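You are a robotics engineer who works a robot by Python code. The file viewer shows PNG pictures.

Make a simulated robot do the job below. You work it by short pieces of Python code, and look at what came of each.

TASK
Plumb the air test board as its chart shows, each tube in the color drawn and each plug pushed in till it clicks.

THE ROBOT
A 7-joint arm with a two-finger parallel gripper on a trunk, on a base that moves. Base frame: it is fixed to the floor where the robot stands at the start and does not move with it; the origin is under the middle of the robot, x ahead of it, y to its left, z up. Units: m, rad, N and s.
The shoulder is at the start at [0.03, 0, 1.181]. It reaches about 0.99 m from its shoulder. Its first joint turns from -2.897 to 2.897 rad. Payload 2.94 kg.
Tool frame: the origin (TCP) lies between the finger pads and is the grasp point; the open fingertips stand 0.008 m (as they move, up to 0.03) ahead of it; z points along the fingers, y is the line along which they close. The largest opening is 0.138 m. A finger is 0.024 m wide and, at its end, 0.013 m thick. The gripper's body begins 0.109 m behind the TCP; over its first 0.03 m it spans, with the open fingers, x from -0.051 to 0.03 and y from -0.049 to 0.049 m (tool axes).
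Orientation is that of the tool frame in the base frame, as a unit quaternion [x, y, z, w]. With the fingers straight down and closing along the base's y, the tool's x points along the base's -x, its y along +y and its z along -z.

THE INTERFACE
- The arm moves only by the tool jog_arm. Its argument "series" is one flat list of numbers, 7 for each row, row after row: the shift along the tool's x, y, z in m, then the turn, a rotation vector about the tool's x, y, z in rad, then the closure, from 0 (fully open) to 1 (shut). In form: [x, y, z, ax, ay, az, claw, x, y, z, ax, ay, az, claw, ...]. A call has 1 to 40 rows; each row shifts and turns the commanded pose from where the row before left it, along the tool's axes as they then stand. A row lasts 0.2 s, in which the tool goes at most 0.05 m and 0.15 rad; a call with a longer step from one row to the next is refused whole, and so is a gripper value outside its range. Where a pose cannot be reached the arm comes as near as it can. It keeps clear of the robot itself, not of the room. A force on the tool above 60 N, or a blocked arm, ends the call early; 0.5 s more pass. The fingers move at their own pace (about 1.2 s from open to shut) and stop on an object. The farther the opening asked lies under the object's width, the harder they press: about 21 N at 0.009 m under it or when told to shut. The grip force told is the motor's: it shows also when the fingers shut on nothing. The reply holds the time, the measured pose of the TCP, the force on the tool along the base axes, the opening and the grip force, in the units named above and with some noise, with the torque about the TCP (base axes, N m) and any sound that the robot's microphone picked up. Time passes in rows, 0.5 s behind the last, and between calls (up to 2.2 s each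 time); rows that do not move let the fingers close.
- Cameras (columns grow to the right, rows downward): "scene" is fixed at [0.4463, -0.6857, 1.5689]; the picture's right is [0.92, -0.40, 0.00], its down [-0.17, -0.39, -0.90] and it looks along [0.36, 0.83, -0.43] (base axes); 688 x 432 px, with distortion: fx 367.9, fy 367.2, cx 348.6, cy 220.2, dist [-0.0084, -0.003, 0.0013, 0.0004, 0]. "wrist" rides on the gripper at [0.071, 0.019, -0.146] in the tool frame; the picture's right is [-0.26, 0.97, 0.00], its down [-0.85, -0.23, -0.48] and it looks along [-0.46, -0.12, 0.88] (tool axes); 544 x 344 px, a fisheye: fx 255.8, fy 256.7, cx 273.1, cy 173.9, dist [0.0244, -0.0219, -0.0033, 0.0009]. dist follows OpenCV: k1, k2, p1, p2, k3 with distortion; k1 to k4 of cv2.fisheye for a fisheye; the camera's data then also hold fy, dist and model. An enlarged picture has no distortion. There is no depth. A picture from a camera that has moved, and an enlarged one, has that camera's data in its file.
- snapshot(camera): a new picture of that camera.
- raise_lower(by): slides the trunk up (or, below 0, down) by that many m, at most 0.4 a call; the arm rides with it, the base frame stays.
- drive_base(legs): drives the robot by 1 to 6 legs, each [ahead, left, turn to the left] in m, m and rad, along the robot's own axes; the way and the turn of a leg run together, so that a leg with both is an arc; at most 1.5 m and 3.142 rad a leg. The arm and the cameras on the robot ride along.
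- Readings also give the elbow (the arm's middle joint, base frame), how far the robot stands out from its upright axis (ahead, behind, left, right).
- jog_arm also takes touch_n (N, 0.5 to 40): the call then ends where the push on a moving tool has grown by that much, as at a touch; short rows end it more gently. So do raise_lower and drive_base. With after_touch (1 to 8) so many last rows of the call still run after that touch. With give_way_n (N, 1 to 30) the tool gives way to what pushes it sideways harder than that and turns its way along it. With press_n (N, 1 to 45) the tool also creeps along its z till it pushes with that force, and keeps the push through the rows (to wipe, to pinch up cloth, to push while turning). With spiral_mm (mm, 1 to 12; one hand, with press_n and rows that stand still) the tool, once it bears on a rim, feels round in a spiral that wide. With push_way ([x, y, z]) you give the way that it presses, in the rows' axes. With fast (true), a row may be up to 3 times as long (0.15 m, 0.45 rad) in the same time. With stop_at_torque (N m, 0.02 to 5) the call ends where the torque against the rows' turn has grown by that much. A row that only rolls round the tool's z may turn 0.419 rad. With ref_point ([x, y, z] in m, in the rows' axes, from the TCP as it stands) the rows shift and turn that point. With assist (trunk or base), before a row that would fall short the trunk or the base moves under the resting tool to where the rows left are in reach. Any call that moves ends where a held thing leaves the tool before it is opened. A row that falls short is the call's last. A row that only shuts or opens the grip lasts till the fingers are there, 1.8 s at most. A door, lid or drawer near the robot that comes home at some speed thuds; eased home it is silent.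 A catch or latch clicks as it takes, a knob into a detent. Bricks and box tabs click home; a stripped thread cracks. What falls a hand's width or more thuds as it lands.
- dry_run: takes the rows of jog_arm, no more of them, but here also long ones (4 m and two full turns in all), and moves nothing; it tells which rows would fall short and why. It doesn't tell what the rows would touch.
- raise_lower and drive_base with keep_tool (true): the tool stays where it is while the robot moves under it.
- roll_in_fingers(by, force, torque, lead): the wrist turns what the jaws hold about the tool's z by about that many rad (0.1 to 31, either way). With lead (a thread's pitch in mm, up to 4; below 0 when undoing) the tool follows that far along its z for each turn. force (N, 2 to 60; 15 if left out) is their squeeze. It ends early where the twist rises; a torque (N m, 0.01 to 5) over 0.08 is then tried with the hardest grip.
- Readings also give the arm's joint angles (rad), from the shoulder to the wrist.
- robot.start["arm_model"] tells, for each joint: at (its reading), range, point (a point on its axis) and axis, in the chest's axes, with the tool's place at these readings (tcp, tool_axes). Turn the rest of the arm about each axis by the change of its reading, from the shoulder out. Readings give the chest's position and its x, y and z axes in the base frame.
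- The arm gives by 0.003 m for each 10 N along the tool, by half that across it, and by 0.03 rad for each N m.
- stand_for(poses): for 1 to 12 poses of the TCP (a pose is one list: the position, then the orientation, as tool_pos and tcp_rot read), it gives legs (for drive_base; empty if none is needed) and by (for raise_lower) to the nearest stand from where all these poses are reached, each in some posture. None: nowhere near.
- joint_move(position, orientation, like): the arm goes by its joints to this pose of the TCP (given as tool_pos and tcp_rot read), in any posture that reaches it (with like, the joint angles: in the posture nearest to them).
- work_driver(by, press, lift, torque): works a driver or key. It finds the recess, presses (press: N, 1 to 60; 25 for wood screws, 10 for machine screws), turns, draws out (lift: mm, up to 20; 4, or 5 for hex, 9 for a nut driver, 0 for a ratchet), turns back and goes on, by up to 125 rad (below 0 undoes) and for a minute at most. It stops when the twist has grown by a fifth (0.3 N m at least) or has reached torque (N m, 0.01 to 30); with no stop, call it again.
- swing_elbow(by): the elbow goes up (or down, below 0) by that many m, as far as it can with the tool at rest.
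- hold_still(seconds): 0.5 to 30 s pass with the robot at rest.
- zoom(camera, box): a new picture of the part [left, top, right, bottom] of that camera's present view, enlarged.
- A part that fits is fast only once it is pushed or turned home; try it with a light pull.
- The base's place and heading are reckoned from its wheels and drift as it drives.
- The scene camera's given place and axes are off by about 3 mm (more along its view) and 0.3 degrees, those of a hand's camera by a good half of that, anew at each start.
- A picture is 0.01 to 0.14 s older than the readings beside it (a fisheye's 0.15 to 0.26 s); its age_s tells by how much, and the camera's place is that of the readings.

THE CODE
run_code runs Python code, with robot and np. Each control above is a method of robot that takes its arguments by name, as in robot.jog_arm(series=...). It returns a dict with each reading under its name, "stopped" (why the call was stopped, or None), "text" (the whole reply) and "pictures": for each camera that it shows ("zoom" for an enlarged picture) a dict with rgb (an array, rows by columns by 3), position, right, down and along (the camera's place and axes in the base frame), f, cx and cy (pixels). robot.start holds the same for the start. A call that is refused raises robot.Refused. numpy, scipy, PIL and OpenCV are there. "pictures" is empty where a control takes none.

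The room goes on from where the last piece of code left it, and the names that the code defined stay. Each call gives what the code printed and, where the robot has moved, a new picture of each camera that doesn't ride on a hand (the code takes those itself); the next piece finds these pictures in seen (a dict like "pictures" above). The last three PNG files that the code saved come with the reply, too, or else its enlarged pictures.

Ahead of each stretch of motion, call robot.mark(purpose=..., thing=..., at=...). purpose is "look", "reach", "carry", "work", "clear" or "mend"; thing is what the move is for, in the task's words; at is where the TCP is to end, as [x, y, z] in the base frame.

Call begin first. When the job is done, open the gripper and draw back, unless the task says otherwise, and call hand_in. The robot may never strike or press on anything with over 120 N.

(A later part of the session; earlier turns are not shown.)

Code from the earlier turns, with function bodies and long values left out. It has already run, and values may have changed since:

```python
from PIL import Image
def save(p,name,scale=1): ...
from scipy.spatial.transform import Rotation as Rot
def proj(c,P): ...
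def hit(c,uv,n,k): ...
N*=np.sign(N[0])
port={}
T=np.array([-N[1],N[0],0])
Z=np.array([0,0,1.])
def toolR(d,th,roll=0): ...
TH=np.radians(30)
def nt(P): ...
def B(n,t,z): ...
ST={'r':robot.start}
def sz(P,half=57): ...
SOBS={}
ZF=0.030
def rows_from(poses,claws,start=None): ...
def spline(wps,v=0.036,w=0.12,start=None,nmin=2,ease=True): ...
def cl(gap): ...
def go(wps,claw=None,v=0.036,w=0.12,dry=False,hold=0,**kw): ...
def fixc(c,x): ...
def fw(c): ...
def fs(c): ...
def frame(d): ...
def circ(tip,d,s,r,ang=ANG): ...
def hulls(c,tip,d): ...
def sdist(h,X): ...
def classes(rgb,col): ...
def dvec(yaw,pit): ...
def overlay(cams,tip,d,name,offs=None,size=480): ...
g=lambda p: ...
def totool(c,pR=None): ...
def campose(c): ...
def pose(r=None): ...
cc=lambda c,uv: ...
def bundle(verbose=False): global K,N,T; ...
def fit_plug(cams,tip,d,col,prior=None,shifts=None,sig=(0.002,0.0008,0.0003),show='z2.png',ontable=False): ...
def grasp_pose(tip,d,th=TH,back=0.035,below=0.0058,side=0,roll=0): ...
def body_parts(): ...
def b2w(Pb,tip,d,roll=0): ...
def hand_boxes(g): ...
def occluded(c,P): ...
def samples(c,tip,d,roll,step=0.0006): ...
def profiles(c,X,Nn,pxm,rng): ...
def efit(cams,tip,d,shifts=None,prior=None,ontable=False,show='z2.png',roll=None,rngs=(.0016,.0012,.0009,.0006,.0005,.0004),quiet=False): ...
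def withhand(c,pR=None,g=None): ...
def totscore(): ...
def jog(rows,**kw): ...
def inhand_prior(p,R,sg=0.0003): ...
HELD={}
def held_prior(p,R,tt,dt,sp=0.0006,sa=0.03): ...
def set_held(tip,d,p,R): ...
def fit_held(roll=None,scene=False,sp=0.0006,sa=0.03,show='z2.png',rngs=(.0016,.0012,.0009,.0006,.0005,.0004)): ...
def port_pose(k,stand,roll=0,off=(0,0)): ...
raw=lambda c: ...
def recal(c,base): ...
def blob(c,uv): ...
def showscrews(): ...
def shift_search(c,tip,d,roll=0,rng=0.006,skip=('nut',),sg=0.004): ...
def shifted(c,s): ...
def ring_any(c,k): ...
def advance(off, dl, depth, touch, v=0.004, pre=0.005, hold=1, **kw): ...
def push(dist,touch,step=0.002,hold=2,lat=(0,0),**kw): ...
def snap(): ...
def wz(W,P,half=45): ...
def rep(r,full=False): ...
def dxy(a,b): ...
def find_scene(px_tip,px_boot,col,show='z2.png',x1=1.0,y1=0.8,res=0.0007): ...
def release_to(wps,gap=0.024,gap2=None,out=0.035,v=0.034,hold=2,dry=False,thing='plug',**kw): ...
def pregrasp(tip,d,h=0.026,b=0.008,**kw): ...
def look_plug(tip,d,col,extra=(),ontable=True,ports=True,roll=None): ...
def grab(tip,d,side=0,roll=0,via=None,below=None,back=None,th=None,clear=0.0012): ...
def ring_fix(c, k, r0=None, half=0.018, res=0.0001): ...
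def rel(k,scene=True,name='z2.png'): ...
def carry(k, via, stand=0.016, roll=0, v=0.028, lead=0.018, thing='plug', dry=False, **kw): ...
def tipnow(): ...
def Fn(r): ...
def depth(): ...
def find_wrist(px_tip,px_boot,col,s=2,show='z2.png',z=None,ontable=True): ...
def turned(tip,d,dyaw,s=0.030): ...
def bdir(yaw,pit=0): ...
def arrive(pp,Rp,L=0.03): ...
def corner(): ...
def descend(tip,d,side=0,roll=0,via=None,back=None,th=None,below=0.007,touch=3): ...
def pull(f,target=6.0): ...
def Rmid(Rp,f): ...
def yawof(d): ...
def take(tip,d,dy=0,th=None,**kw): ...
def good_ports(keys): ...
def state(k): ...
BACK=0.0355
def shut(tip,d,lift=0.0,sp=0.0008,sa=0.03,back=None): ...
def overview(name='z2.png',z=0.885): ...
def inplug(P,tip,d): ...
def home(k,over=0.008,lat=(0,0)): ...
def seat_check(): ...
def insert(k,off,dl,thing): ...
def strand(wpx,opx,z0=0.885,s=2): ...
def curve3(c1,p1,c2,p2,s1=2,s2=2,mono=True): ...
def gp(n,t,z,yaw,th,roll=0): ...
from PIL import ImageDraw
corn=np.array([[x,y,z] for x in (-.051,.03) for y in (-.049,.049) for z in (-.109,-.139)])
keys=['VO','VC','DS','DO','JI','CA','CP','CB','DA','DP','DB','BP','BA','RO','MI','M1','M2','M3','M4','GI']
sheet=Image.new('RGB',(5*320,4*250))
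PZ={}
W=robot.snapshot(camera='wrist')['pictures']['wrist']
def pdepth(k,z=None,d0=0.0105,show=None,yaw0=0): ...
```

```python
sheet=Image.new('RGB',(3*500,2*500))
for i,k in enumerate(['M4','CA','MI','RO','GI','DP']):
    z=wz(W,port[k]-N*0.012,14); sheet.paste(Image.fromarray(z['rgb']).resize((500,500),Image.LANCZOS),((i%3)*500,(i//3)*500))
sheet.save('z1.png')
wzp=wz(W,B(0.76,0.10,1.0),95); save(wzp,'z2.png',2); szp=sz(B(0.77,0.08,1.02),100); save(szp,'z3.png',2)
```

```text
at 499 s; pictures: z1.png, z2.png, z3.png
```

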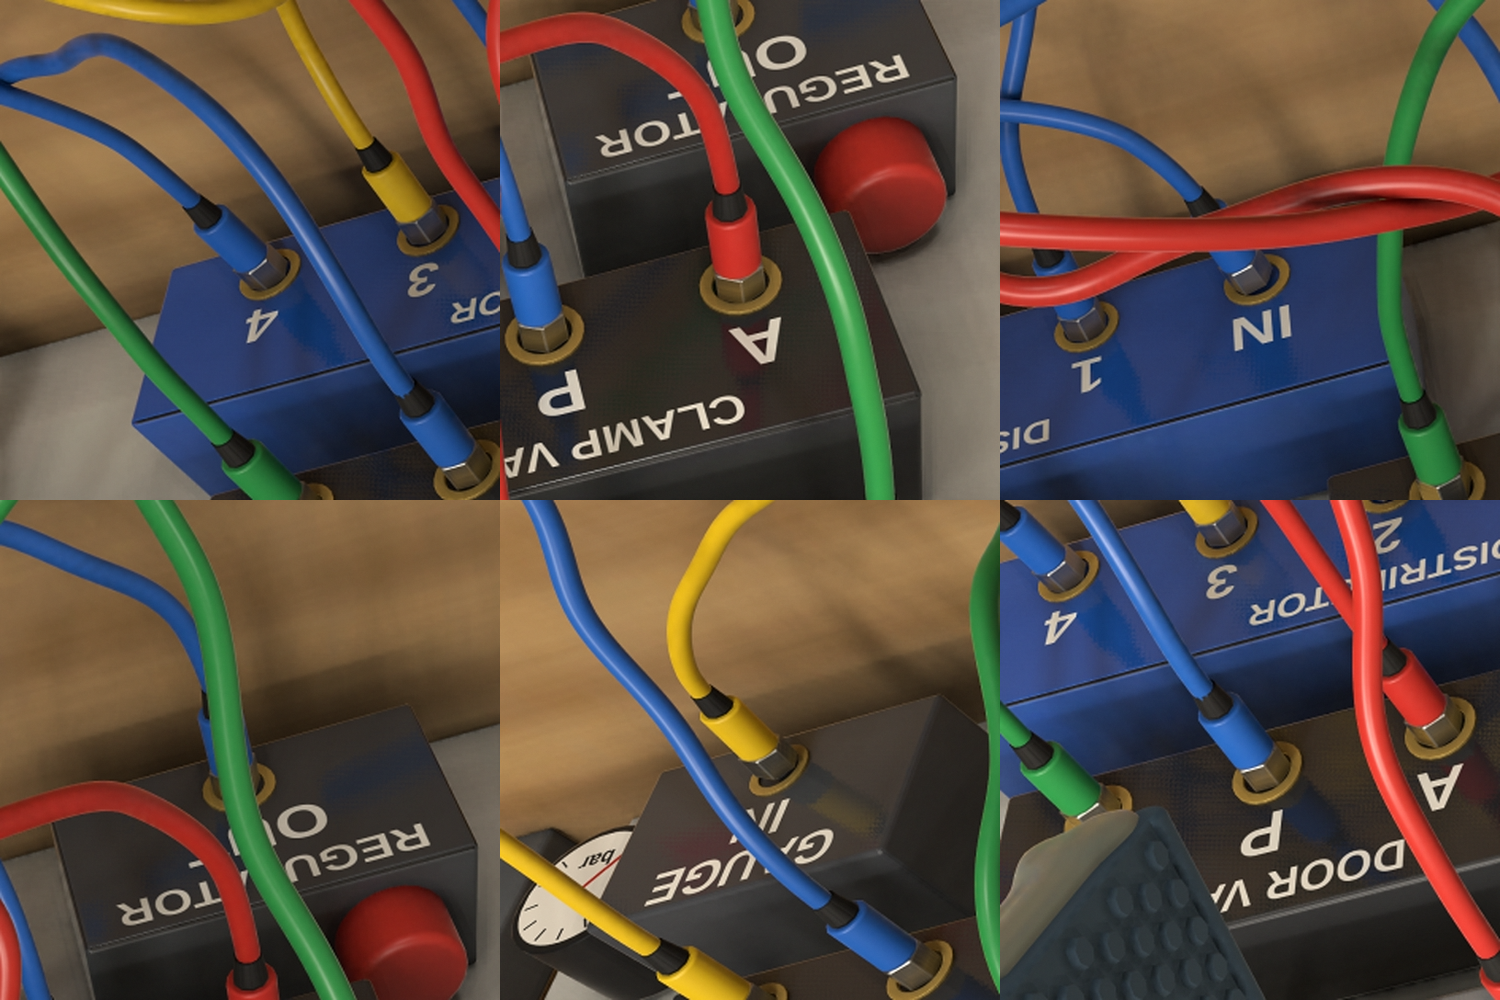

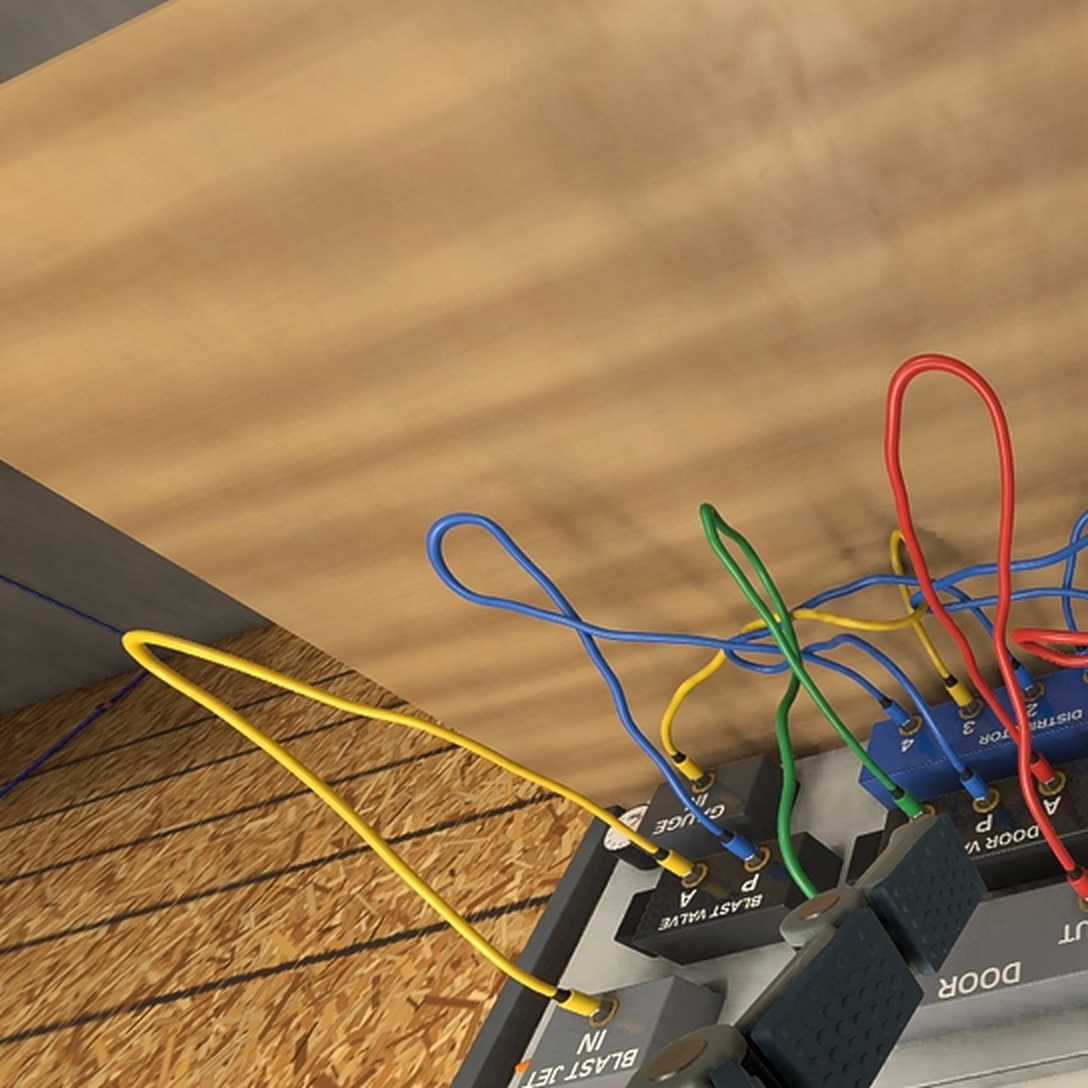

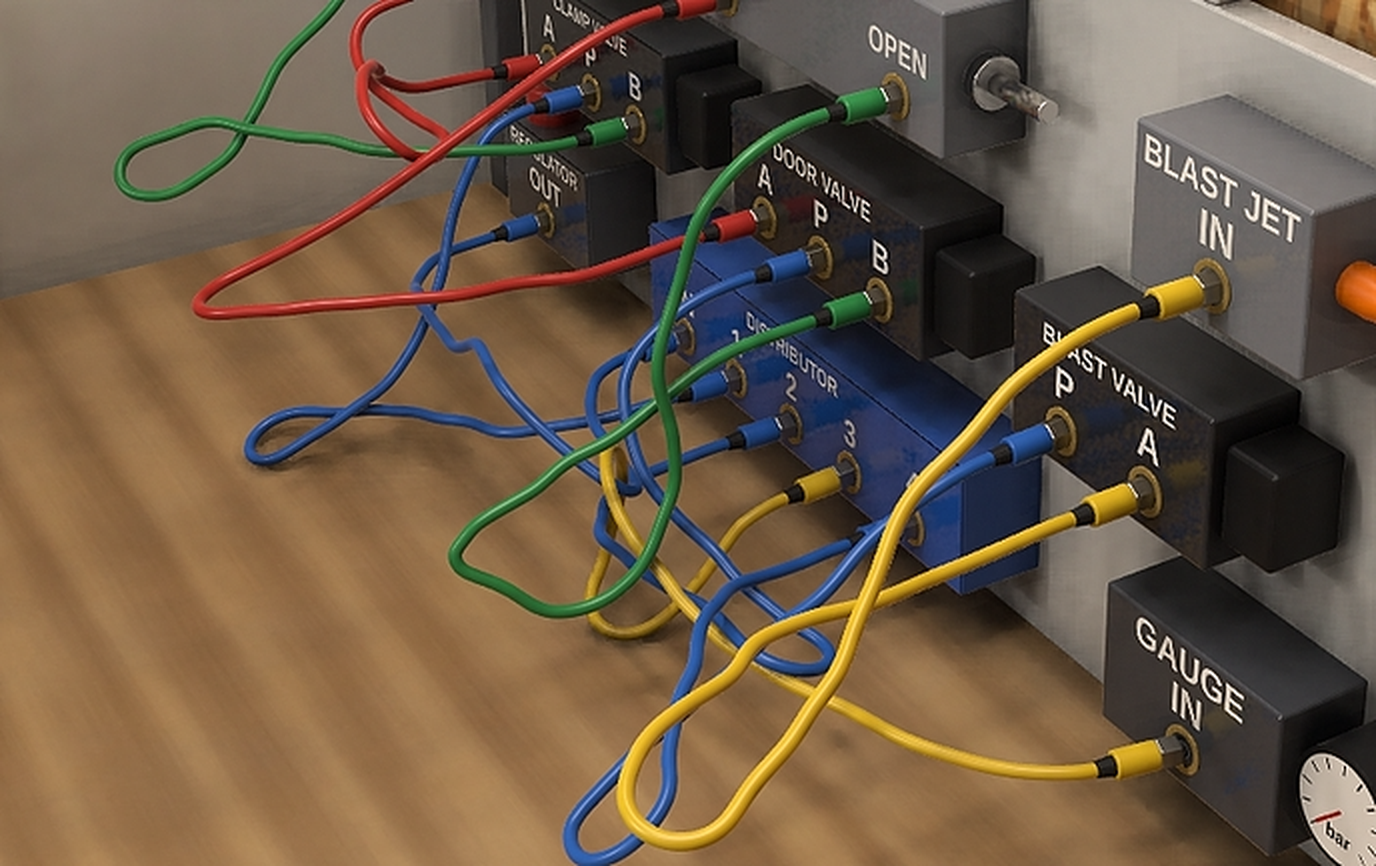

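```python
import io,contextlib
cw,cs_=fw(wzp),fs(szp); S={}
def c3(name,p1,p2):
    with contextlib.redirect_stdout(io.StringIO()): S[name]=curve3(cw,p1,cs_,p2)
    print(name,' '.join('(%.3f %.3f %.3f)'%tuple(a) for a in S[name]))
c3('JI',[(550,992),(480,950),(400,875),(320,785),(240,722),(170,677),(135,645)],[(1140,308),(1070,340),(1000,400),(930,475),(890,550),(850,650),(800,730),(740,805),(700,838),(660,835)])
c3('BA',[(645,843),(570,795),(470,743),(380,715),(300,690),(220,658),(160,638)],[(1070,520),(1000,548),(900,590),(800,620),(750,655),(710,688),(660,725),(630,780),(632,820)])
c3('DA',[(1025,745),(985,690),(945,625),(910,540),(893,450),(897,390),(930,360)],[(700,238),(640,255),(570,278),(480,290),(380,303),(280,310),(215,313),(198,303)])
c3('DS',[(1070,870),(1035,800),(1022,730),(1002,650),(1005,550),(1006,450),(985,385),(950,365)],[(660,10),(600,35),(520,85),(440,148),(360,203),(280,250),(220,285),(200,300)])
c3('DB',[(890,787),(845,735),(800,670),(765,610),(725,555),(707,515)],[(812,322),(760,342),(700,375),(640,420),(570,460),(520,497),(470,530),(455,555)])
c3('DO',[(795,880),(783,830),(788,760),(783,715),(793,660),(778,600),(745,545)],[(828,115),(770,145),(720,195),(685,260),(662,350),(675,450),(665,530),(630,580),(570,610),(520,595)])
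c3('DP',[(962,768),(935,720),(900,672),(865,645),(835,640)],[(755,275),(700,295),(660,325),(630,375),(627,430),(650,485),(700,540),(760,600)])
def wdepth(k,d0=0.0095):
    c=fw(wz(W,port[k]-N*0.015,18)); o=ring_fix(c,k)
    if o is None: print(k,'no ring'); return
    P0=o['P']
    def pr(t,d):
        q=t-d*(((t-P0)@N-0.003)/(d@N))-P0; return np.array([q@T/0.00005,q[2]/0.00005,(d@T)/0.15,d[2]/0.15])
    t,d=efit([c],P0+N*d0,N,shifts=[1e-5],prior=pr,show=None,quiet=True,rngs=(.0014,.001,.0007,.0005,.0004))
    print(k,'depth %.1f yaw %.1f pitch %.1f'%((t-P0)@N*1000,yawof(d),np.degrees(np.arcsin(d[2]))),'n',o['n'])
for k in ['M1','M2','M3','M4','CA','CP','CB','DP','DA','VC','VO','BP']: wdepth(k)
```

```text
JI (0.853 -0.101 1.143) (0.808 -0.104 1.133) (0.757 -0.111 1.106) (0.713 -0.132 1.066) (0.676 -0.146 1.045) (0.648 -0.154 1.035) (0.630 -0.146 1.033)
BA (0.845 -0.068 1.037) (0.789 -0.068 1.034) (0.731 -0.070 1.038) (0.697 -0.086 1.041) (0.671 -0.098 1.042) (0.646 -0.112 1.039) (0.631 -0.130 1.034)
DA (0.849 0.232 1.037) (0.797 0.231 1.035) (0.746 0.236 1.037) (0.695 0.249 1.038) (0.654 0.268 1.038) (0.634 0.284 1.035) (0.628 0.302 1.032)
DS (0.855 0.265 1.144) (0.805 0.267 1.129) (0.772 0.275 1.109) (0.737 0.281 1.087) (0.702 0.300 1.061) (0.668 0.317 1.040) (0.644 0.319 1.030) (0.633 0.309 1.031)
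DB (0.853 0.127 1.038) (0.805 0.126 1.031) (0.761 0.125 1.015) (0.725 0.127 1.002) (0.694 0.125 0.991) (0.677 0.125 0.978)
DO (0.817 0.109 1.133) (0.796 0.112 1.111) (0.780 0.117 1.071) (0.772 0.111 1.039) (0.769 0.105 0.989) (0.746 0.102 0.953) (0.709 0.110 0.950)
DP (0.854 0.182 1.038) (0.815 0.184 1.028) (0.786 0.175 1.009) (0.776 0.152 0.985) (0.771 0.131 0.976)
M1 depth 9.6 yaw -1.2 pitch -0.8 n 85
M2 depth 8.6 yaw 0.0 pitch -1.2 n 59
M3 depth 9.5 yaw -0.4 pitch 2.6 n 81
M4 depth 9.4 yaw 2.1 pitch -3.9 n 75
CA depth 8.9 yaw 1.3 pitch -3.7 n 67
CP depth 10.5 yaw 0.2 pitch 3.0 n 66
CB depth 9.8 yaw 0.1 pitch 1.4 n 26
DP depth 9.0 yaw -3.3 pitch 1.1 n 67
DA depth 9.2 yaw 0.1 pitch -0.1 n 70
VC depth 8.9 yaw -1.5 pitch 2.1 n 25
VO depth 8.9 yaw 0.0 pitch -0.4 n 65
BP depth 9.1 yaw -1.7 pitch 1.7 n 63
at 499 s; pictures: 1999_zoom.png, 2000_zoom.png, 2001_zoom.png
```

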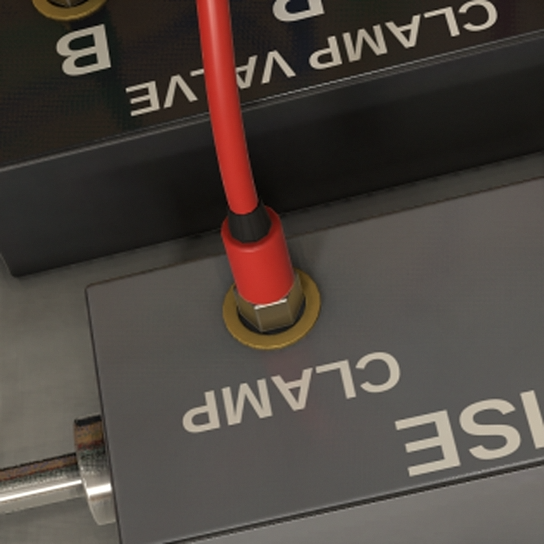

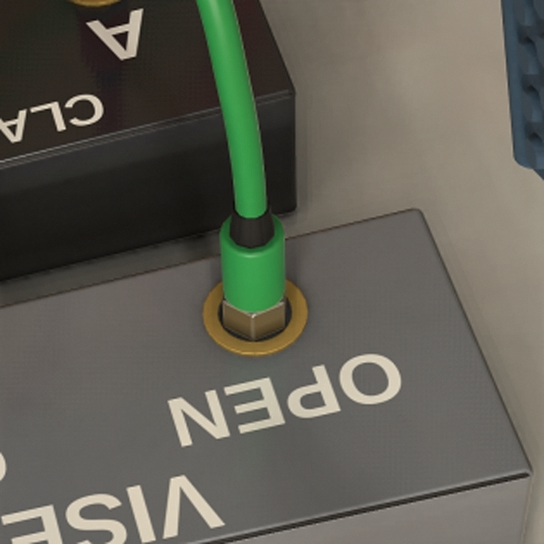

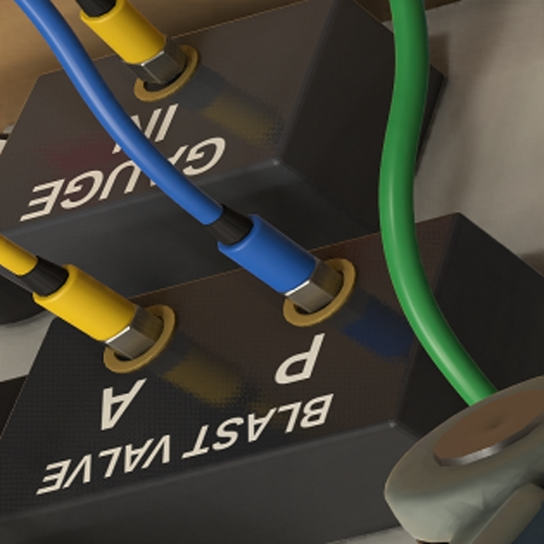

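```python
d=bdir(-11,-1); tip=port['GI']+N*0.003+d*0.004
th=np.radians(27); rl=np.radians(43)
pg,Rg=grasp_pose(tip,d,th=th,back=BACK,below=0.0085,roll=rl); pp=pg-Rg[:,2]*0.03
print(nt(pg),nt(pp))
wps=[(B(0.68,0.05,1.27),Rmid(Rg,0.35)),(B(0.76,-0.20,1.15),Rmid(Rg,0.85)),(pp-Rg[:,2]*0.06,Rg),(pp,Rg)]
Rs=toolR(N,th,rl)
go(wps+[(pg,Rg),(pg+N*0.014,Rs)],claw=cl(0.026),v=0.04,dry=True)
print(np.array([nt(c) for c in pg+corn@Rg.T]).round(3))
```

```text
[ 0.8574 -0.1094  0.9514] [ 0.8409 -0.1247  0.9712]
26 would fall short: row 17, 25 (row 17: the arm is stretched; short by 0.025 m and 0.052 rad; no clear posture reaches the last pose from here; it does with the base 0.071 m ahead and -0.071 to the left; it does with the tool turned by [0.052, -0.384, -0.367] rad about the base axes; with assist the robot looks for a place from which the rows are in reach)
[[ 0.832 -0.224  1.006]
 [ 0.815 -0.24   1.026]
 [ 0.847 -0.154  1.073]
 [ 0.83  -0.17   1.093]
 [ 0.765 -0.186  0.98 ]
 [ 0.749 -0.201  1.   ]
 [ 0.78  -0.116  1.047]
 [ 0.764 -0.131  1.067]]
at 499 s; pictures: scene
```

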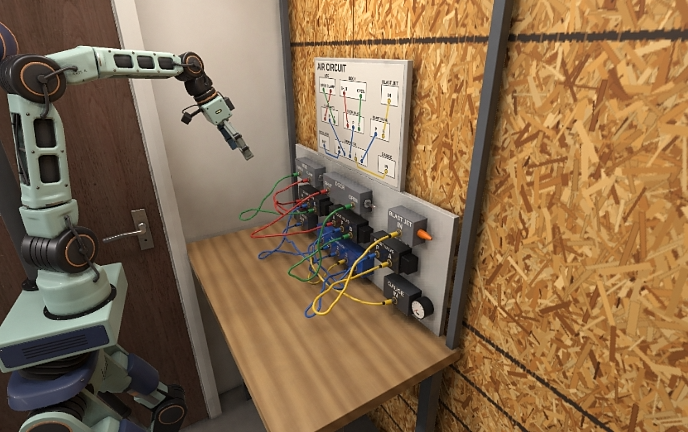

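```python
def dens(a,step=0.004):
    a=np.array(a); s=np.r_[0,np.cumsum(np.linalg.norm(np.diff(a,axis=0),axis=1))]; u=np.arange(0,s[-1],step)
    return np.array([B(*[np.interp(x,s,a[:,j]) for j in range(3)]) for x in u]),u
OB={}
for k in S: OB[k]=dens(np.vstack([nt(port[k]),S[k]]))
OB['BP']=dens([nt(port['BP']),(0.85,-0.012,1.037),(0.78,-0.01,1.01),(0.72,-0.01,0.965),(0.66,0.0,0.93)])
OB['R2']=dens([(0.891,0.40,1.1434),(0.80,0.40,1.13),(0.765,0.39,1.09),(0.765,0.33,1.07),(0.77,0.28,1.08),(0.765,0.33,1.10),(0.765,0.42,1.06),(0.79,0.47,1.04)])
OB['CB']=dens([nt(port['CB']),(0.80,0.368,1.035),(0.72,0.385,1.04),(0.64,0.43,1.05),(0.59,0.46,1.02)])
def boxd(X,lo,hi):
    q=np.maximum(np.array(lo)-X,X-np.array(hi)); return np.linalg.norm(np.maximum(q,0),axis=1)+np.minimum(q.max(1),0)
def handd(P,p,R,gap=0.02):
    X=(P-p)@R; Xa=X.copy(); Xa[:,1]=abs(X[:,1]); g=gap/2
    ds=[boxd(Xa,(-.012,g,0),(.012,g+.013,.03)),boxd(Xa,(-.016,g,-.045),(.016,g+.023,0.005))]
    for z0 in np.arange(-.109,-.04,0.01):
        f=(-.04-z0)/0.069; ds.append(boxd(Xa,(-.014,g+.002+f*(.02-g),z0),(.014,g+.02+f*(.025-g),z0+.01)))
    ds+=[boxd(X,(-.03,-.049,-.185),(.03,.049,-.109)),boxd(X,(-.051,-.02,-.18),(-.03,.02,-.125)),boxd(X,(.058,.002,-.178),(.095,.037,-.140)),boxd(X,(.03,.01,-.19),(.07,.027,-.165))]
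    ds.append(np.where(X[:,2]<-.18,np.hypot(X[:,0],X[:,1])-np.where(X[:,2]<-.22,0.055,0.04),1))
    return np.min(ds,0)-0.003
def clear(p,R,gap=0.02,lim=0.012):
    out=[]
    for k,(P,u) in OB.items():
        e=handd(P,p,R,gap)
        if e.min()<lim: j=np.argmax(e<min(0.002,e.min()+1e-4)); out.append('%s %.0f@%.0f'%(k,e.min()*1000,(u[j]-0.036)*1000))
    return ' '.join(out)
def reach(p,R):
    ser=rows_from([(p,R)],[0.5]); return 'every row is in reach' in robot.dry_run(series=ser)['text']
for th_ in (35,42,50):
    for rl_ in (25,35,45,55):
        pg,Rg=grasp_pose(port['GI']+N*0.0105,N,th=np.radians(th_),back=0.034,below=0.010,roll=np.radians(rl_)); up=Rot.from_rotvec(N*np.radians(rl_)).apply(Z)
        print(th_,rl_,reach(pg+N*0.015,Rg),reach(pg+N*0.035,Rg),'|',clear(pg,Rg),'|',clear(pg-N*0.025,Rg),'|',clear(pg+up*0.035,Rg))
```

```text
35 25 True True | JI -8@180 | JI -13@148 BA 3@-36 | JI -13@180
35 35 True False | JI -2@196 | JI -11@212 | JI 0@188
35 45 False False | JI 8@-36 | JI -2@236 | 
35 55 False False |  |  | 
42 25 True True | JI -11@148 BA 8@-36 | JI -22@168 BA -2@212 | JI -17@192
42 35 True True | JI -1@212 | JI -9@228 BA 6@-36 | JI -10@208
42 45 True False | JI 11@-36 | JI 1@228 | JI 6@-36
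42 55 False False |  |  | 
50 25 True True | JI -20@184 | JI -25@212 BA 2@-36 | JI -16@156 BA 0@208
50 35 True True | JI -6@180 | JI -16@196 BA 10@-36 | JI -6@212
50 45 True True | JI 3@-36 | JI -6@216 | JI 2@-36
50 55 True True |  |  |
at 499 s; pictures: scene
```

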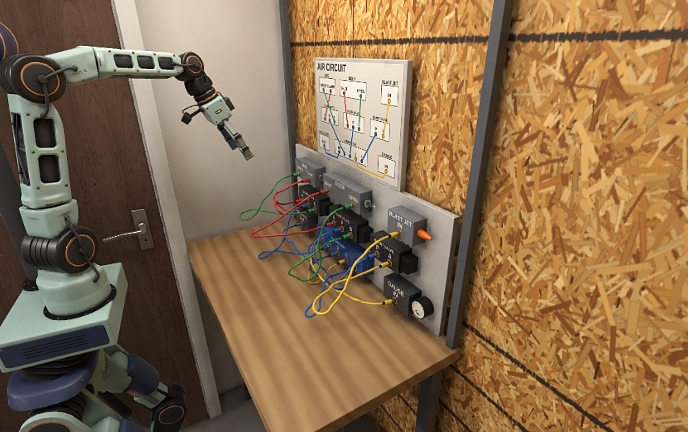

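```python
d=bdir(-11,-1); tip=port['GI']+N*0.003+d*0.004; th=np.radians(48); rl=np.radians(58)
pg,Rg=grasp_pose(tip,d,th=th,back=0.034,below=0.010,roll=rl); up=Rot.from_rotvec(d*rl).apply(Z); pp=pg+up*0.034-d*0.008
wps=[(B(0.68,0.05,1.27),Rmid(Rg,0.25)),(B(0.77,-0.17,1.19),Rmid(Rg,0.6)),(B(0.82,-0.235,1.04),Rmid(Rg,0.95)),(pp+up*0.04,Rg),(pp,Rg)]
ps=spline(wps+[(pg,Rg)],v=0.04)
for i,(a,b) in enumerate(ps):
    c=clear(a,b,0.026,0.015)
    if c: print(i,nt(a).round(3),c)
pS,Rs=grasp_pose(port['GI']+N*0.025,N,th=th,back=0.034,below=0.010,roll=rl)
go(wps+[(pg,Rg),(pS,Rs)],claw=cl(0.026),v=0.04,dry=True)
print('M2')
OB['A']=dens([nt(port['MI']),(0.84,0.32,0.933),(0.815,0.28,0.935),(0.805,0.23,0.935),(0.79,0.19,0.935),(0.77,0.22,0.94),(0.76,0.3,0.945)])
OB['Yh']=dens([(0.80,0.0,0.93),(0.77,0.1,0.945),(0.77,0.18,0.96),(0.785,0.21,0.955),(0.785,0.2,0.92)])
for th_ in (35,42,50,58):
    for rl_ in (-12,0,10,20):
        pq,Rq=grasp_pose(port['M2']+N*0.0105,N,th=np.radians(th_),back=0.036,below=0.009,roll=np.radians(rl_))
        print(th_,rl_,clear(pq,Rq,0.02,0.002))
```

```text
22 [ 0.826 -0.173  0.987] JI -7@240
23 [ 0.833 -0.14   0.966] JI -3@232 BA 5@-36
24 [ 0.841 -0.117  0.951] JI -2@208
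25 [ 0.848 -0.107  0.944] JI -7@248
28 every row is in reach
M2
35 -12 DA -16@160 DS -11@108 DP 2@40 R2 -14@224
35 0 DA -8@84 DP -8@52
35 10 DA -7@56 DP -1@64
35 20 DB -5@56 DO -13@108
42 -12 DA -19@96 DS -6@116 R2 -5@216
42 0 DA -17@96 DP -8@64
42 10 DA -10@92 DP -4@72
42 20 DB -4@60 DO -4@128 DP -0@88
50 -12 DA -31@112 DS -3@148
50 0 DA -26@108 DP -8@76
50 10 DA -10@92 DP -6@96
50 20 DB -3@72 DP -4@112
58 -12 DA -26@144
58 0 DA -21@128 DP -4@84
58 10 DA -10@96 DP -7@96
58 20 DB 1@96 DP -5@104
at 499 s; pictures: scene
```

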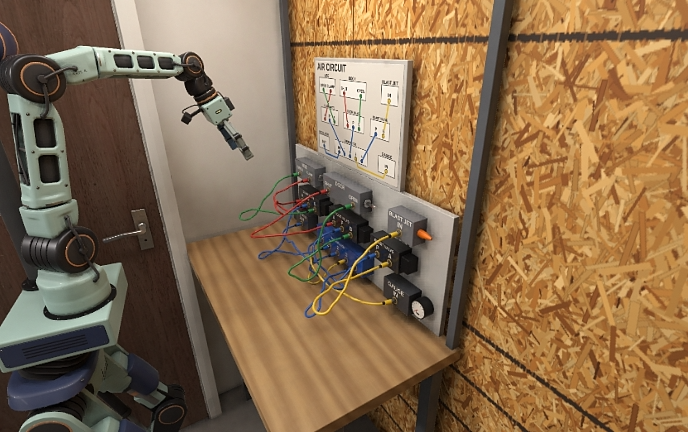

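```python
import inspect
save(sz(port['GI']-N*0.03,45),'z1.png',1.5)
save(sz(B(0.85,0.15,1.02),230),'z2.png',1.5)
```

```text
at 499 s; pictures: z1.png, z2.png
```

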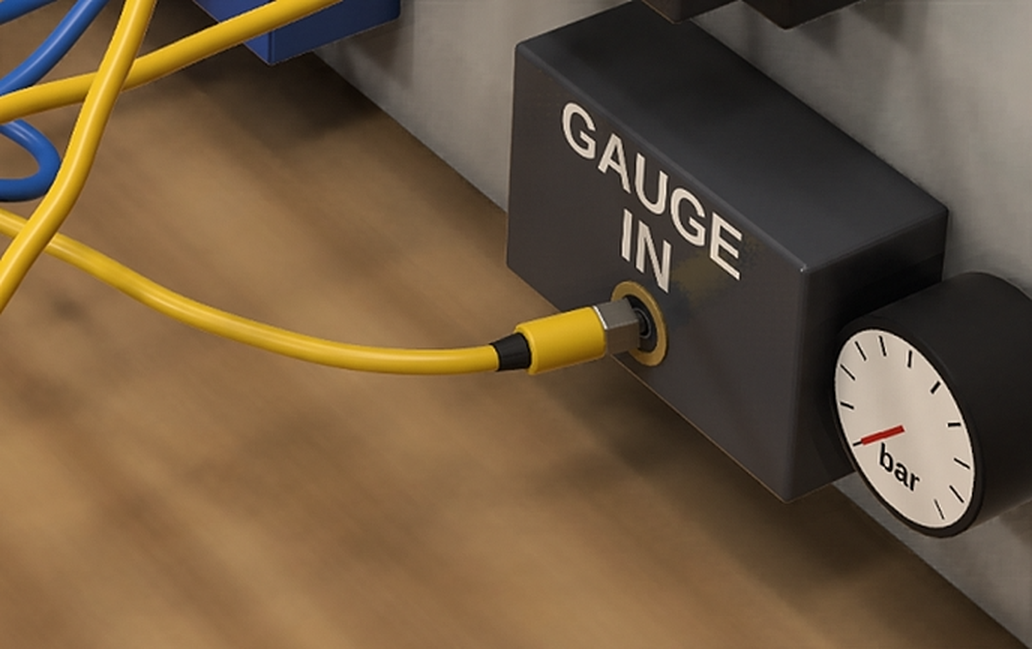

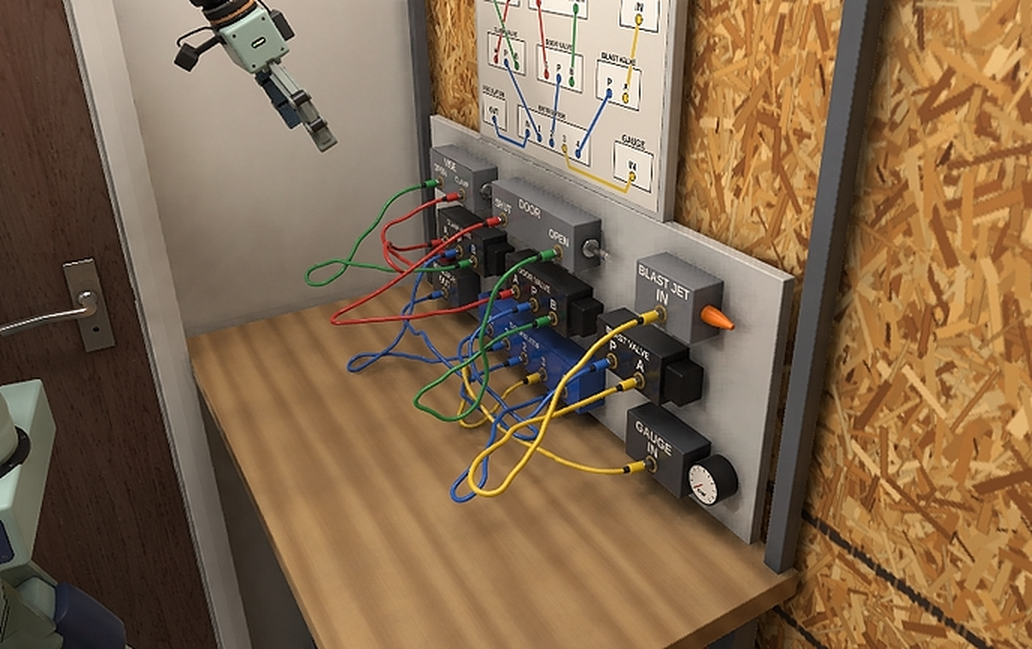

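```python
d=bdir(-11,-1); tip=port['GI']+N*0.003+d*0.004
th_=np.radians(49); rl=np.radians(56)
pg,Rg=grasp_pose(tip,d,th=th_,back=0.034,below=0.010,roll=rl); up=Rot.from_rotvec(d*rl).apply(Z); pp=pg+up*0.034-d*0.008
wps=[(B(0.68,0.05,1.27),Rmid(Rg,0.25)),(B(0.77,-0.17,1.19),Rmid(Rg,0.6)),(B(0.82,-0.235,1.04),Rmid(Rg,0.95)),(pp+up*0.04,Rg),(pp,Rg)]
ps=spline(wps,0.04,0.12)
for i,(p_,R_) in enumerate(ps): print(i,nt(p_).round(3),clear(p_,R_,0.026 if i>6 else 0.1))
print(clear(pg,Rg,0.026))
go(wps,claw=cl(0.026),v=0.04,dry=True,hold=1)
print(TH,BACK,ZF)
```

```text
0 [0.658 0.385 1.281] 
1 [0.656 0.355 1.281] 
2 [0.654 0.314 1.28 ] 
3 [0.655 0.274 1.279] 
4 [0.656 0.235 1.278] 
5 [0.659 0.196 1.277] 
6 [0.664 0.158 1.276] 
7 [0.669 0.12  1.274] 
8 [0.674 0.084 1.272] 
9 [0.68  0.048 1.27 ] 
10 [0.689 0.01  1.265] 
11 [ 0.702 -0.028  1.257] 
12 [ 0.717 -0.067  1.245] 
13 [ 0.734 -0.103  1.231] 
14 [ 0.75  -0.135  1.215] 
15 [ 0.765 -0.162  1.197] 
16 [ 0.778 -0.182  1.176] 
17 [ 0.793 -0.203  1.143] 
18 [ 0.807 -0.22   1.104] 
19 [ 0.817 -0.232  1.065] 
20 [ 0.82  -0.234  1.035] 
21 [ 0.822 -0.206  1.01 ] 
22 [ 0.827 -0.168  0.988] JI -12@244
23 [ 0.831 -0.144  0.971] JI -5@236 BA 1@236
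24 [ 0.834 -0.133  0.964] JI -3@244 BA 8@-36
JI -14@248
26 every row is in reach
0.5235987755982988 0.0355 0.03
at 499 s; pictures: scene
```

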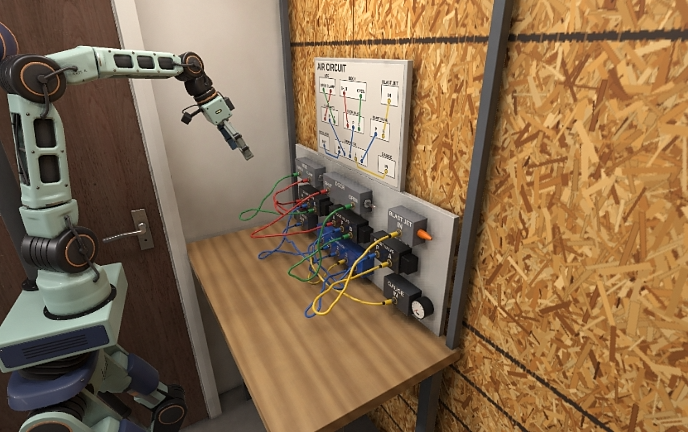

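```python
th_=np.radians(48); rl=np.radians(58)
pg,Rg=grasp_pose(tip,d,th=th_,back=0.034,below=0.010,roll=rl); up=Rot.from_rotvec(d*rl).apply(Z); pp=pg+up*0.034-d*0.008
wps=[(B(0.68,0.05,1.27),Rmid(Rg,0.25)),(B(0.77,-0.17,1.19),Rmid(Rg,0.6)),(B(0.825,-0.235,1.04),Rmid(Rg,0.95)),(pp+up*0.04+N*0.004,Rg),(pp,Rg)]
ps=spline(wps,0.04,0.12)
C=np.array(corn); 
for i,(p_,R_) in enumerate(ps[12:]):
    X=np.array([nt(p_+R_@c) for c in np.vstack([C,[[.012,.026,.03],[-.012,.026,.03],[.012,-.026,.03],[-.012,-.026,.03],[.095,.037,-.14],[.095,.002,-.14]]])]); print(i+12,nt(p_).round(3),'max n %.3f min z %.3f'%(X[:,0].max(),X[:,2].min()),clear(p_,R_,0.026))
dr=robot.dry_run(series=rows_from(ps+[ps[-1]],[cl(0.026)]*(len(ps)+1)))['text']; print(dr)
if 'every row is in reach' in dr:
    robot.mark(purpose='mend',thing='yellow gauge plug that came loose',at=[float(a) for a in pp])
    r=go(wps,claw=cl(0.026),v=0.04,hold=1)
    tip,d=look_plug(tip,d,'y',[fs(sz(port['GI']-N*0.02,30))],ontable=False)
    print('tip-port',(nt(tip-port['GI'])*1000).round(1))
```

```text
12 [ 0.717 -0.067  1.245] max n 0.748 min z 1.206 
13 [ 0.733 -0.103  1.231] max n 0.765 min z 1.191 
14 [ 0.749 -0.136  1.215] max n 0.782 min z 1.175 
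15 [ 0.765 -0.162  1.197] max n 0.797 min z 1.157 
16 [ 0.779 -0.183  1.175] max n 0.812 min z 1.135 
17 [ 0.795 -0.203  1.143] max n 0.829 min z 1.103 
18 [ 0.811 -0.22   1.104] max n 0.845 min z 1.065 
19 [ 0.822 -0.232  1.066] max n 0.856 min z 1.027 
20 [ 0.825 -0.234  1.035] max n 0.860 min z 0.997 
21 [ 0.828 -0.208  1.009] max n 0.862 min z 0.971 
22 [ 0.831 -0.17   0.986] max n 0.865 min z 0.948 JI -7@240
23 [ 0.833 -0.146  0.969] max n 0.868 min z 0.932 JI -5@236 BA 4@-36
24 [ 0.834 -0.134  0.962] max n 0.868 min z 0.925 JI 1@248 BA 9@-36
every row is in reach
t 505.0 nt [ 0.8303 -0.1316  0.9593] dr [-0.   0.9 -1.3] F [ 0.2  0.5 -0.2] gap 0.0258 gf 0.1 q [ 0.48  1.23 -0.39  1.08  1.75  1.32 -1.03] elb [0.45 0.01 1.25]
tip [0.9049 0.037  0.9304] nt [ 0.9003 -0.0977  0.9304] yaw(board) -8.5 pitch -2.5 low 0.9243 sd [1.8 0.7 0.7] [1.3 1.3] ex [ 0.    0.    0.01 -0.09  0.39 -0.52] cost 11
tip nt [ 0.898  -0.0994  0.9324] yaw -10.7 pitch -0.4 roll 21 low 0.9262 sd [1.8 0.6 0.6] [0.5 0.5] sh [ 0.  -0.   1.1 -0.8] score 334/464
tip-port [ 7.   0.6 -1.1]
at 505 s; pictures: scene, z1.png, z2.png
```

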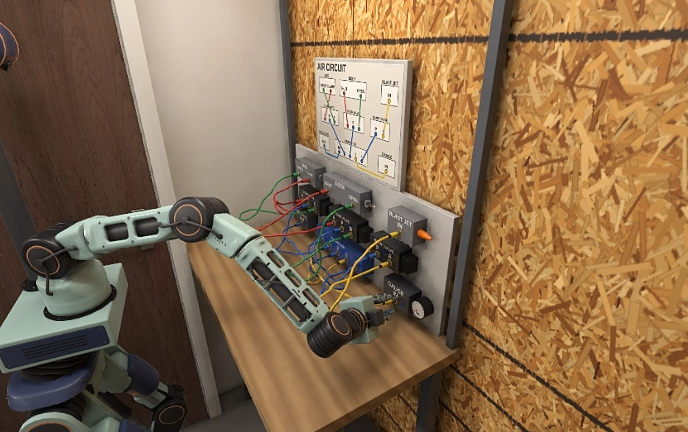

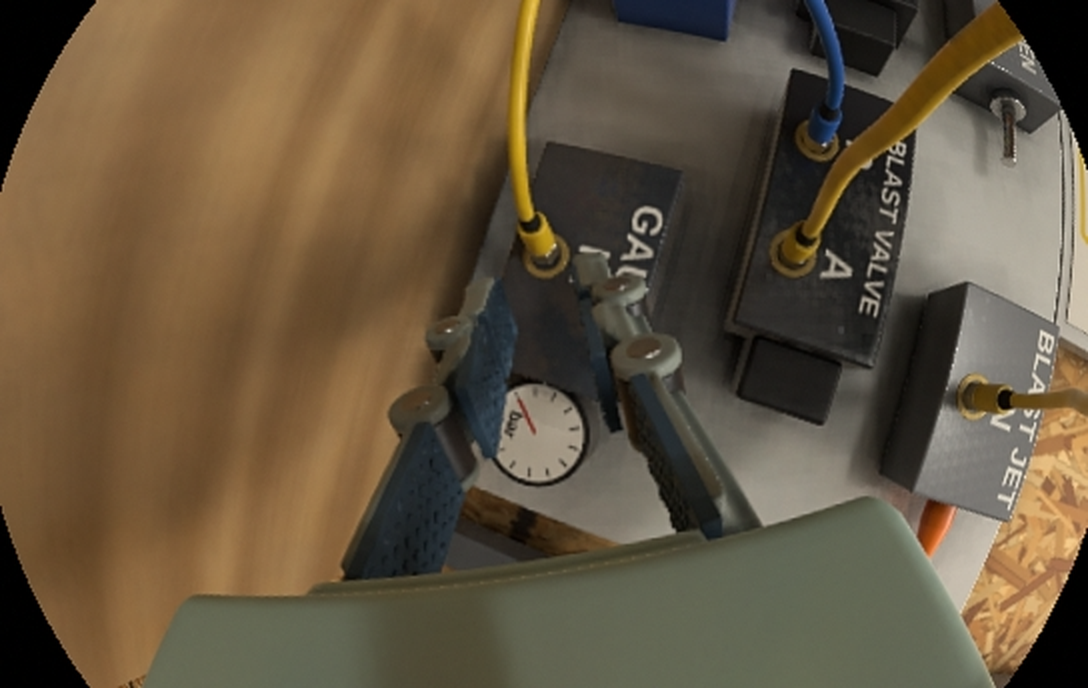

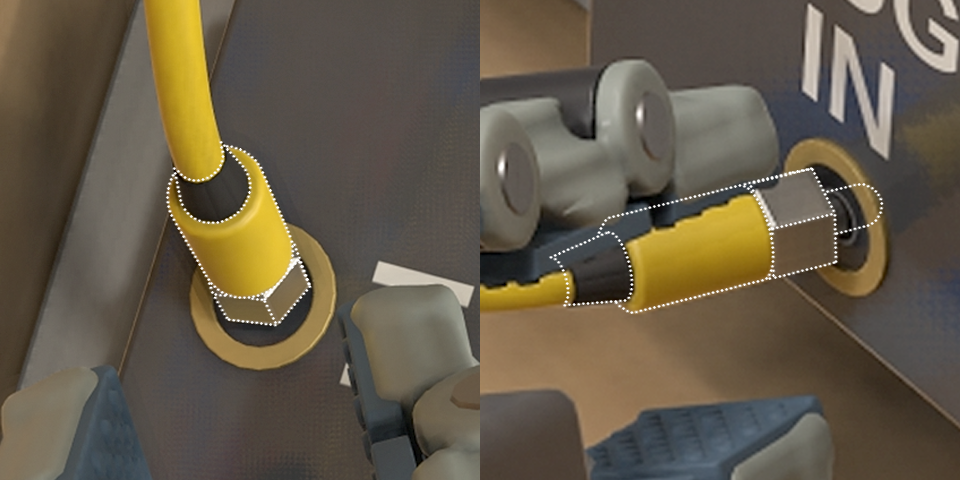

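```python
ow=ring_fix(ST['w'],'GI'); print(None if ow is None else (nt(ow['P']),ow['n'],ow['r'])); PGI=ow['P'] if ow is not None else port['GI']
tipG,dG=tip.copy(),d.copy()
pg,Rg=grasp_pose(tip,d,th=th_,back=0.034,below=0.010,roll=rl); up=Rot.from_rotvec(d*rl).apply(Z)
robot.mark(purpose='mend',thing='yellow gauge plug that came loose',at=[float(a) for a in pg])
r,e=descend(tip,d,roll=rl,via=[up*0.018-d*0.004],back=0.034,th=th_,below=0.010,touch=4)
p,R=pose(); w=withhand(fw(wz(ST['W'],tip-d*.025,45)),(p,R))
tip,d=efit([w],tip,d,roll=HELD['roll'],prior=held_prior(p,R,R.T@(tip-p),R.T@d,0.001,0.03),shifts=[.00005])
print('in tool',(R.T@(tip-p)*1000).round(1),R.T@d); save(ST['W'],'z1.png',2)
```

```text
(array([ 0.891 , -0.0991,  0.9326]), 47, np.float64(0.00880812973449828))
t 507.7 nt [ 0.8472 -0.1061  0.9437] dr [-1.3 -0.   0.3] F [0.2 0.3 0.7] gap 0.0258 gf 0.0 q [ 0.44  1.25 -0.38  1.09  1.81  1.3  -1.08] elb [0.46 0.02 1.24]
corner z 0.9285 err [ 0.  -0.9  0.6]
tip nt [ 0.898  -0.098   0.9329] yaw -10.6 pitch -0.3 roll 19 low 0.9267 sd [0.8 0.2 0.2] [0.4 0.4] sh [-0. -0.] score 164/185
in tool [-17.2  -0.1  49.6] [-0.6658 -0.0046  0.7461]
at 508 s; pictures: scene, z2.png, z1.png
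```

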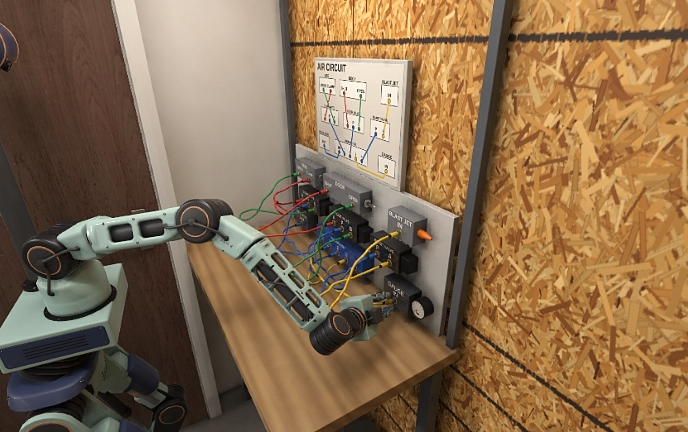

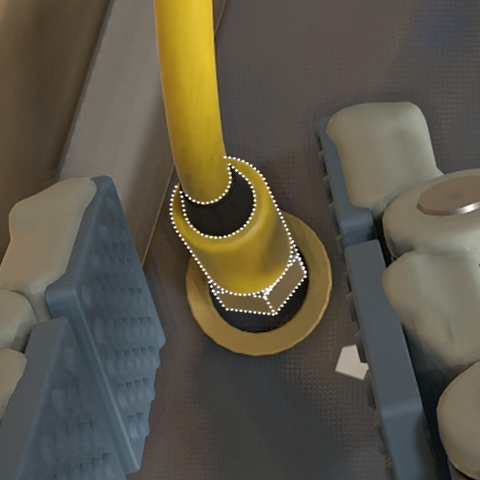

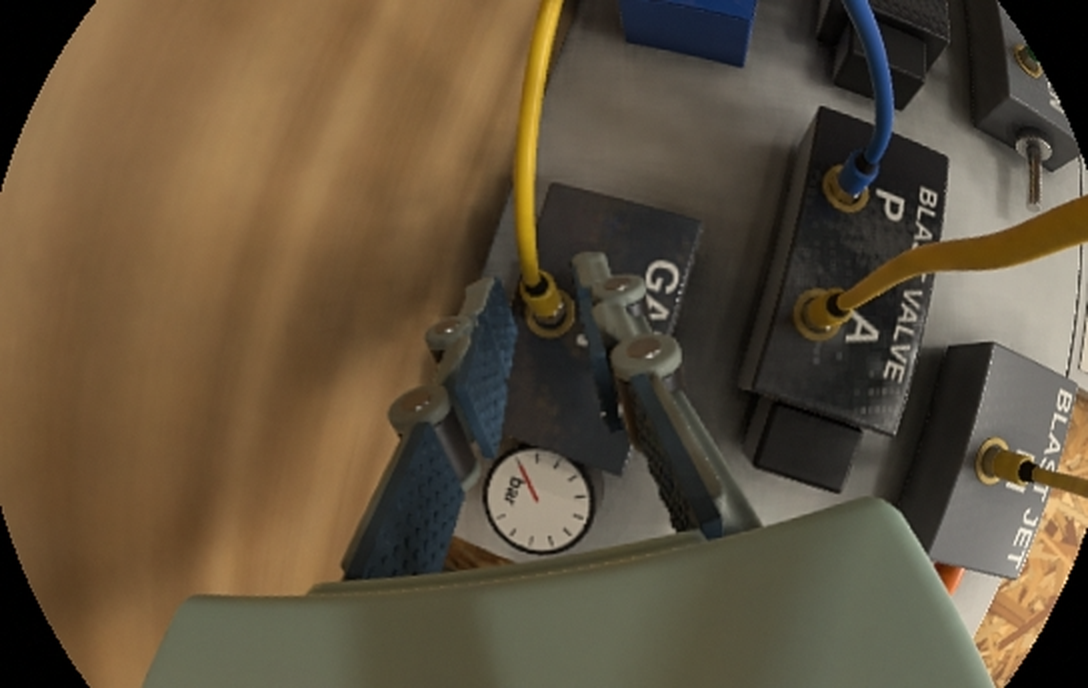

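```python
r=shut(tip,d,back=0.034)
o=rel('GI',scene=True)
```

```text
axial err 0.1
t 508.5 nt [ 0.8471 -0.1072  0.9446] dr [-1.6  0.3  2.7] F [-0.2 -0.  -0. ] gap 0.0124 gf 21.1 q [ 0.44  1.25 -0.38  1.09  1.81  1.3  -1.08] elb [0.46 0.02 1.24]
held tip [-16.   -0.3  50.5] ang 48.3 side -0.3
tip nt [ 0.8983 -0.0994  0.9334] yaw -11.0 pitch -1.2 roll 16 low 0.9274 sd [0.7 0.2 0.3] [0.5 0.8] sh [0. 0.] score 81/90
held tip [-17.4  -0.6  50. ] ang 48.5 side -1.3
back 34.5 below 8.7
scene lock [1.1 1.7] 0.75
tip nt [ 0.8984 -0.0995  0.9337] yaw -10.9 pitch -0.9 roll 20 low 0.9276 sd [0.7 0.2 0.3] [0.4 0.6] sh [ 0.   0.  -0.2  0.3] score 186/228
held tip [-17.6  -0.4  50. ] ang 48.4 side -0.9
map: tip-port [7.4 0.6 0.2]
at 509 s; pictures: scene, z2.png, z1.png
```

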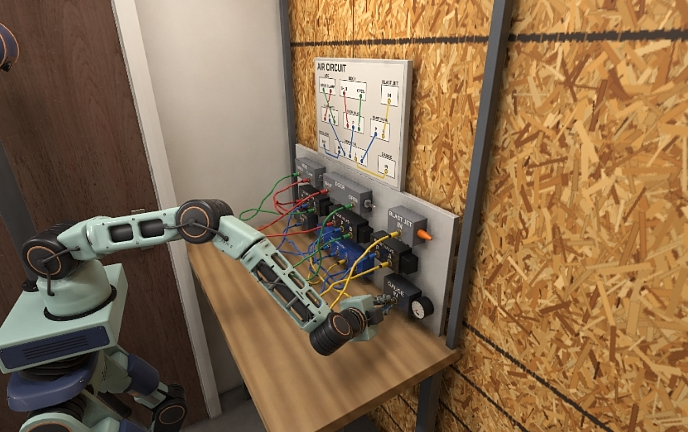

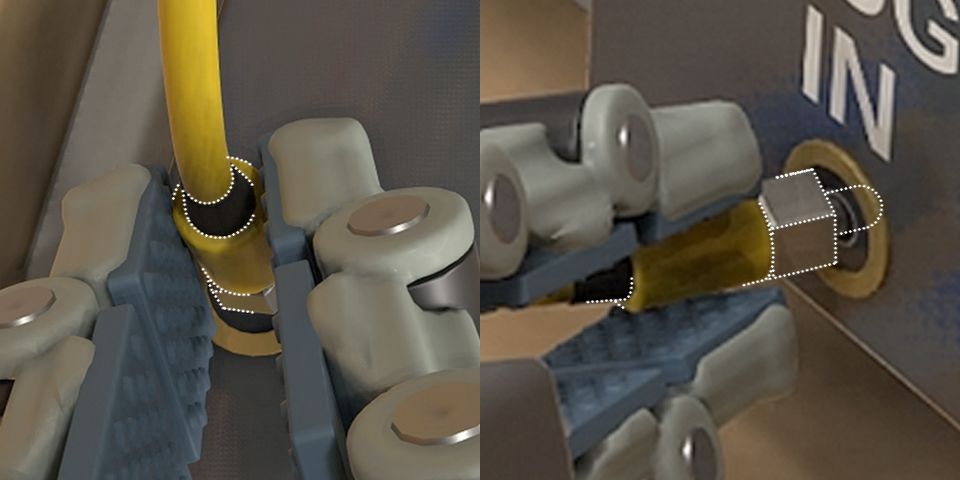

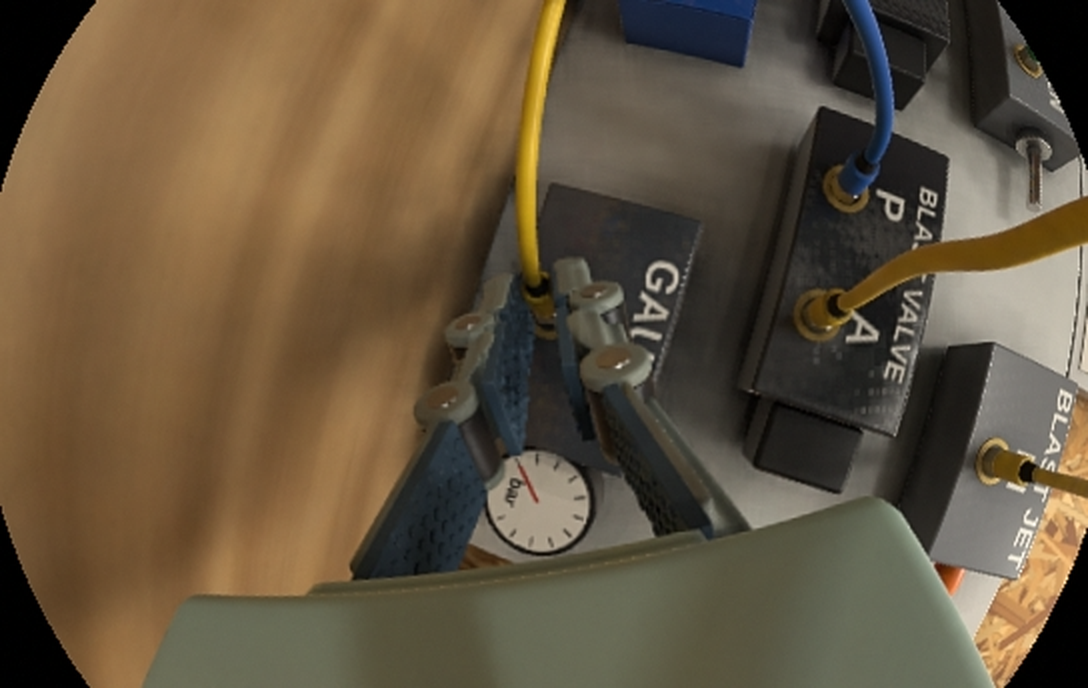

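```python
p,R=pose(); tip=p+R@HELD['t']; d=R@HELD['d']
P0=tip-B(0.0073,-0.0005,0.0); ax=np.cross(d,N); R2=Rot.from_rotvec(ax).as_matrix()@R
go([(P0+N*0.0073-R2@HELD['t'],R2),(P0+N*0.020-R2@HELD['t'],R2)],v=0.004,w=0.05,dry=True)
robot.mark(purpose='mend',thing='yellow gauge plug: push in till it clicks',at=[float(a) for a in P0+N*0.0103-R2@HELD['t']])
r=advance((0.0073,-0.0005,0.0),nt(d),0.0073,8,w=0.05,hold=1)
tip,d=seat_check()
save(wz(ST['W'],port['GI']-N*0.015,45),'z3.png',0.9); save(sz(port['GI']-N*0.02,25),'z2.png',1.2)
```

```text
9 every row is in reach
t 510.1 nt [ 0.8485 -0.1146  0.9435] dr [-0.4  0.7  1.3] F [-1.   3.1  0. ] gap 0.0124 gf 21.0 q [ 0.55  1.47 -0.4   0.61  1.68  1.45 -0.88] elb [ 0.44 -0.01  1.17]
tip-port [ 6.3  1.9 -0.7] moment [0.0173 0.048  0.07  ]
seated: pitch 1.1 yaw -2.5 score 68 tip-P0 [6.3 0.4 0. ]
at 510 s; pictures: scene, z3.png, z2.png
```

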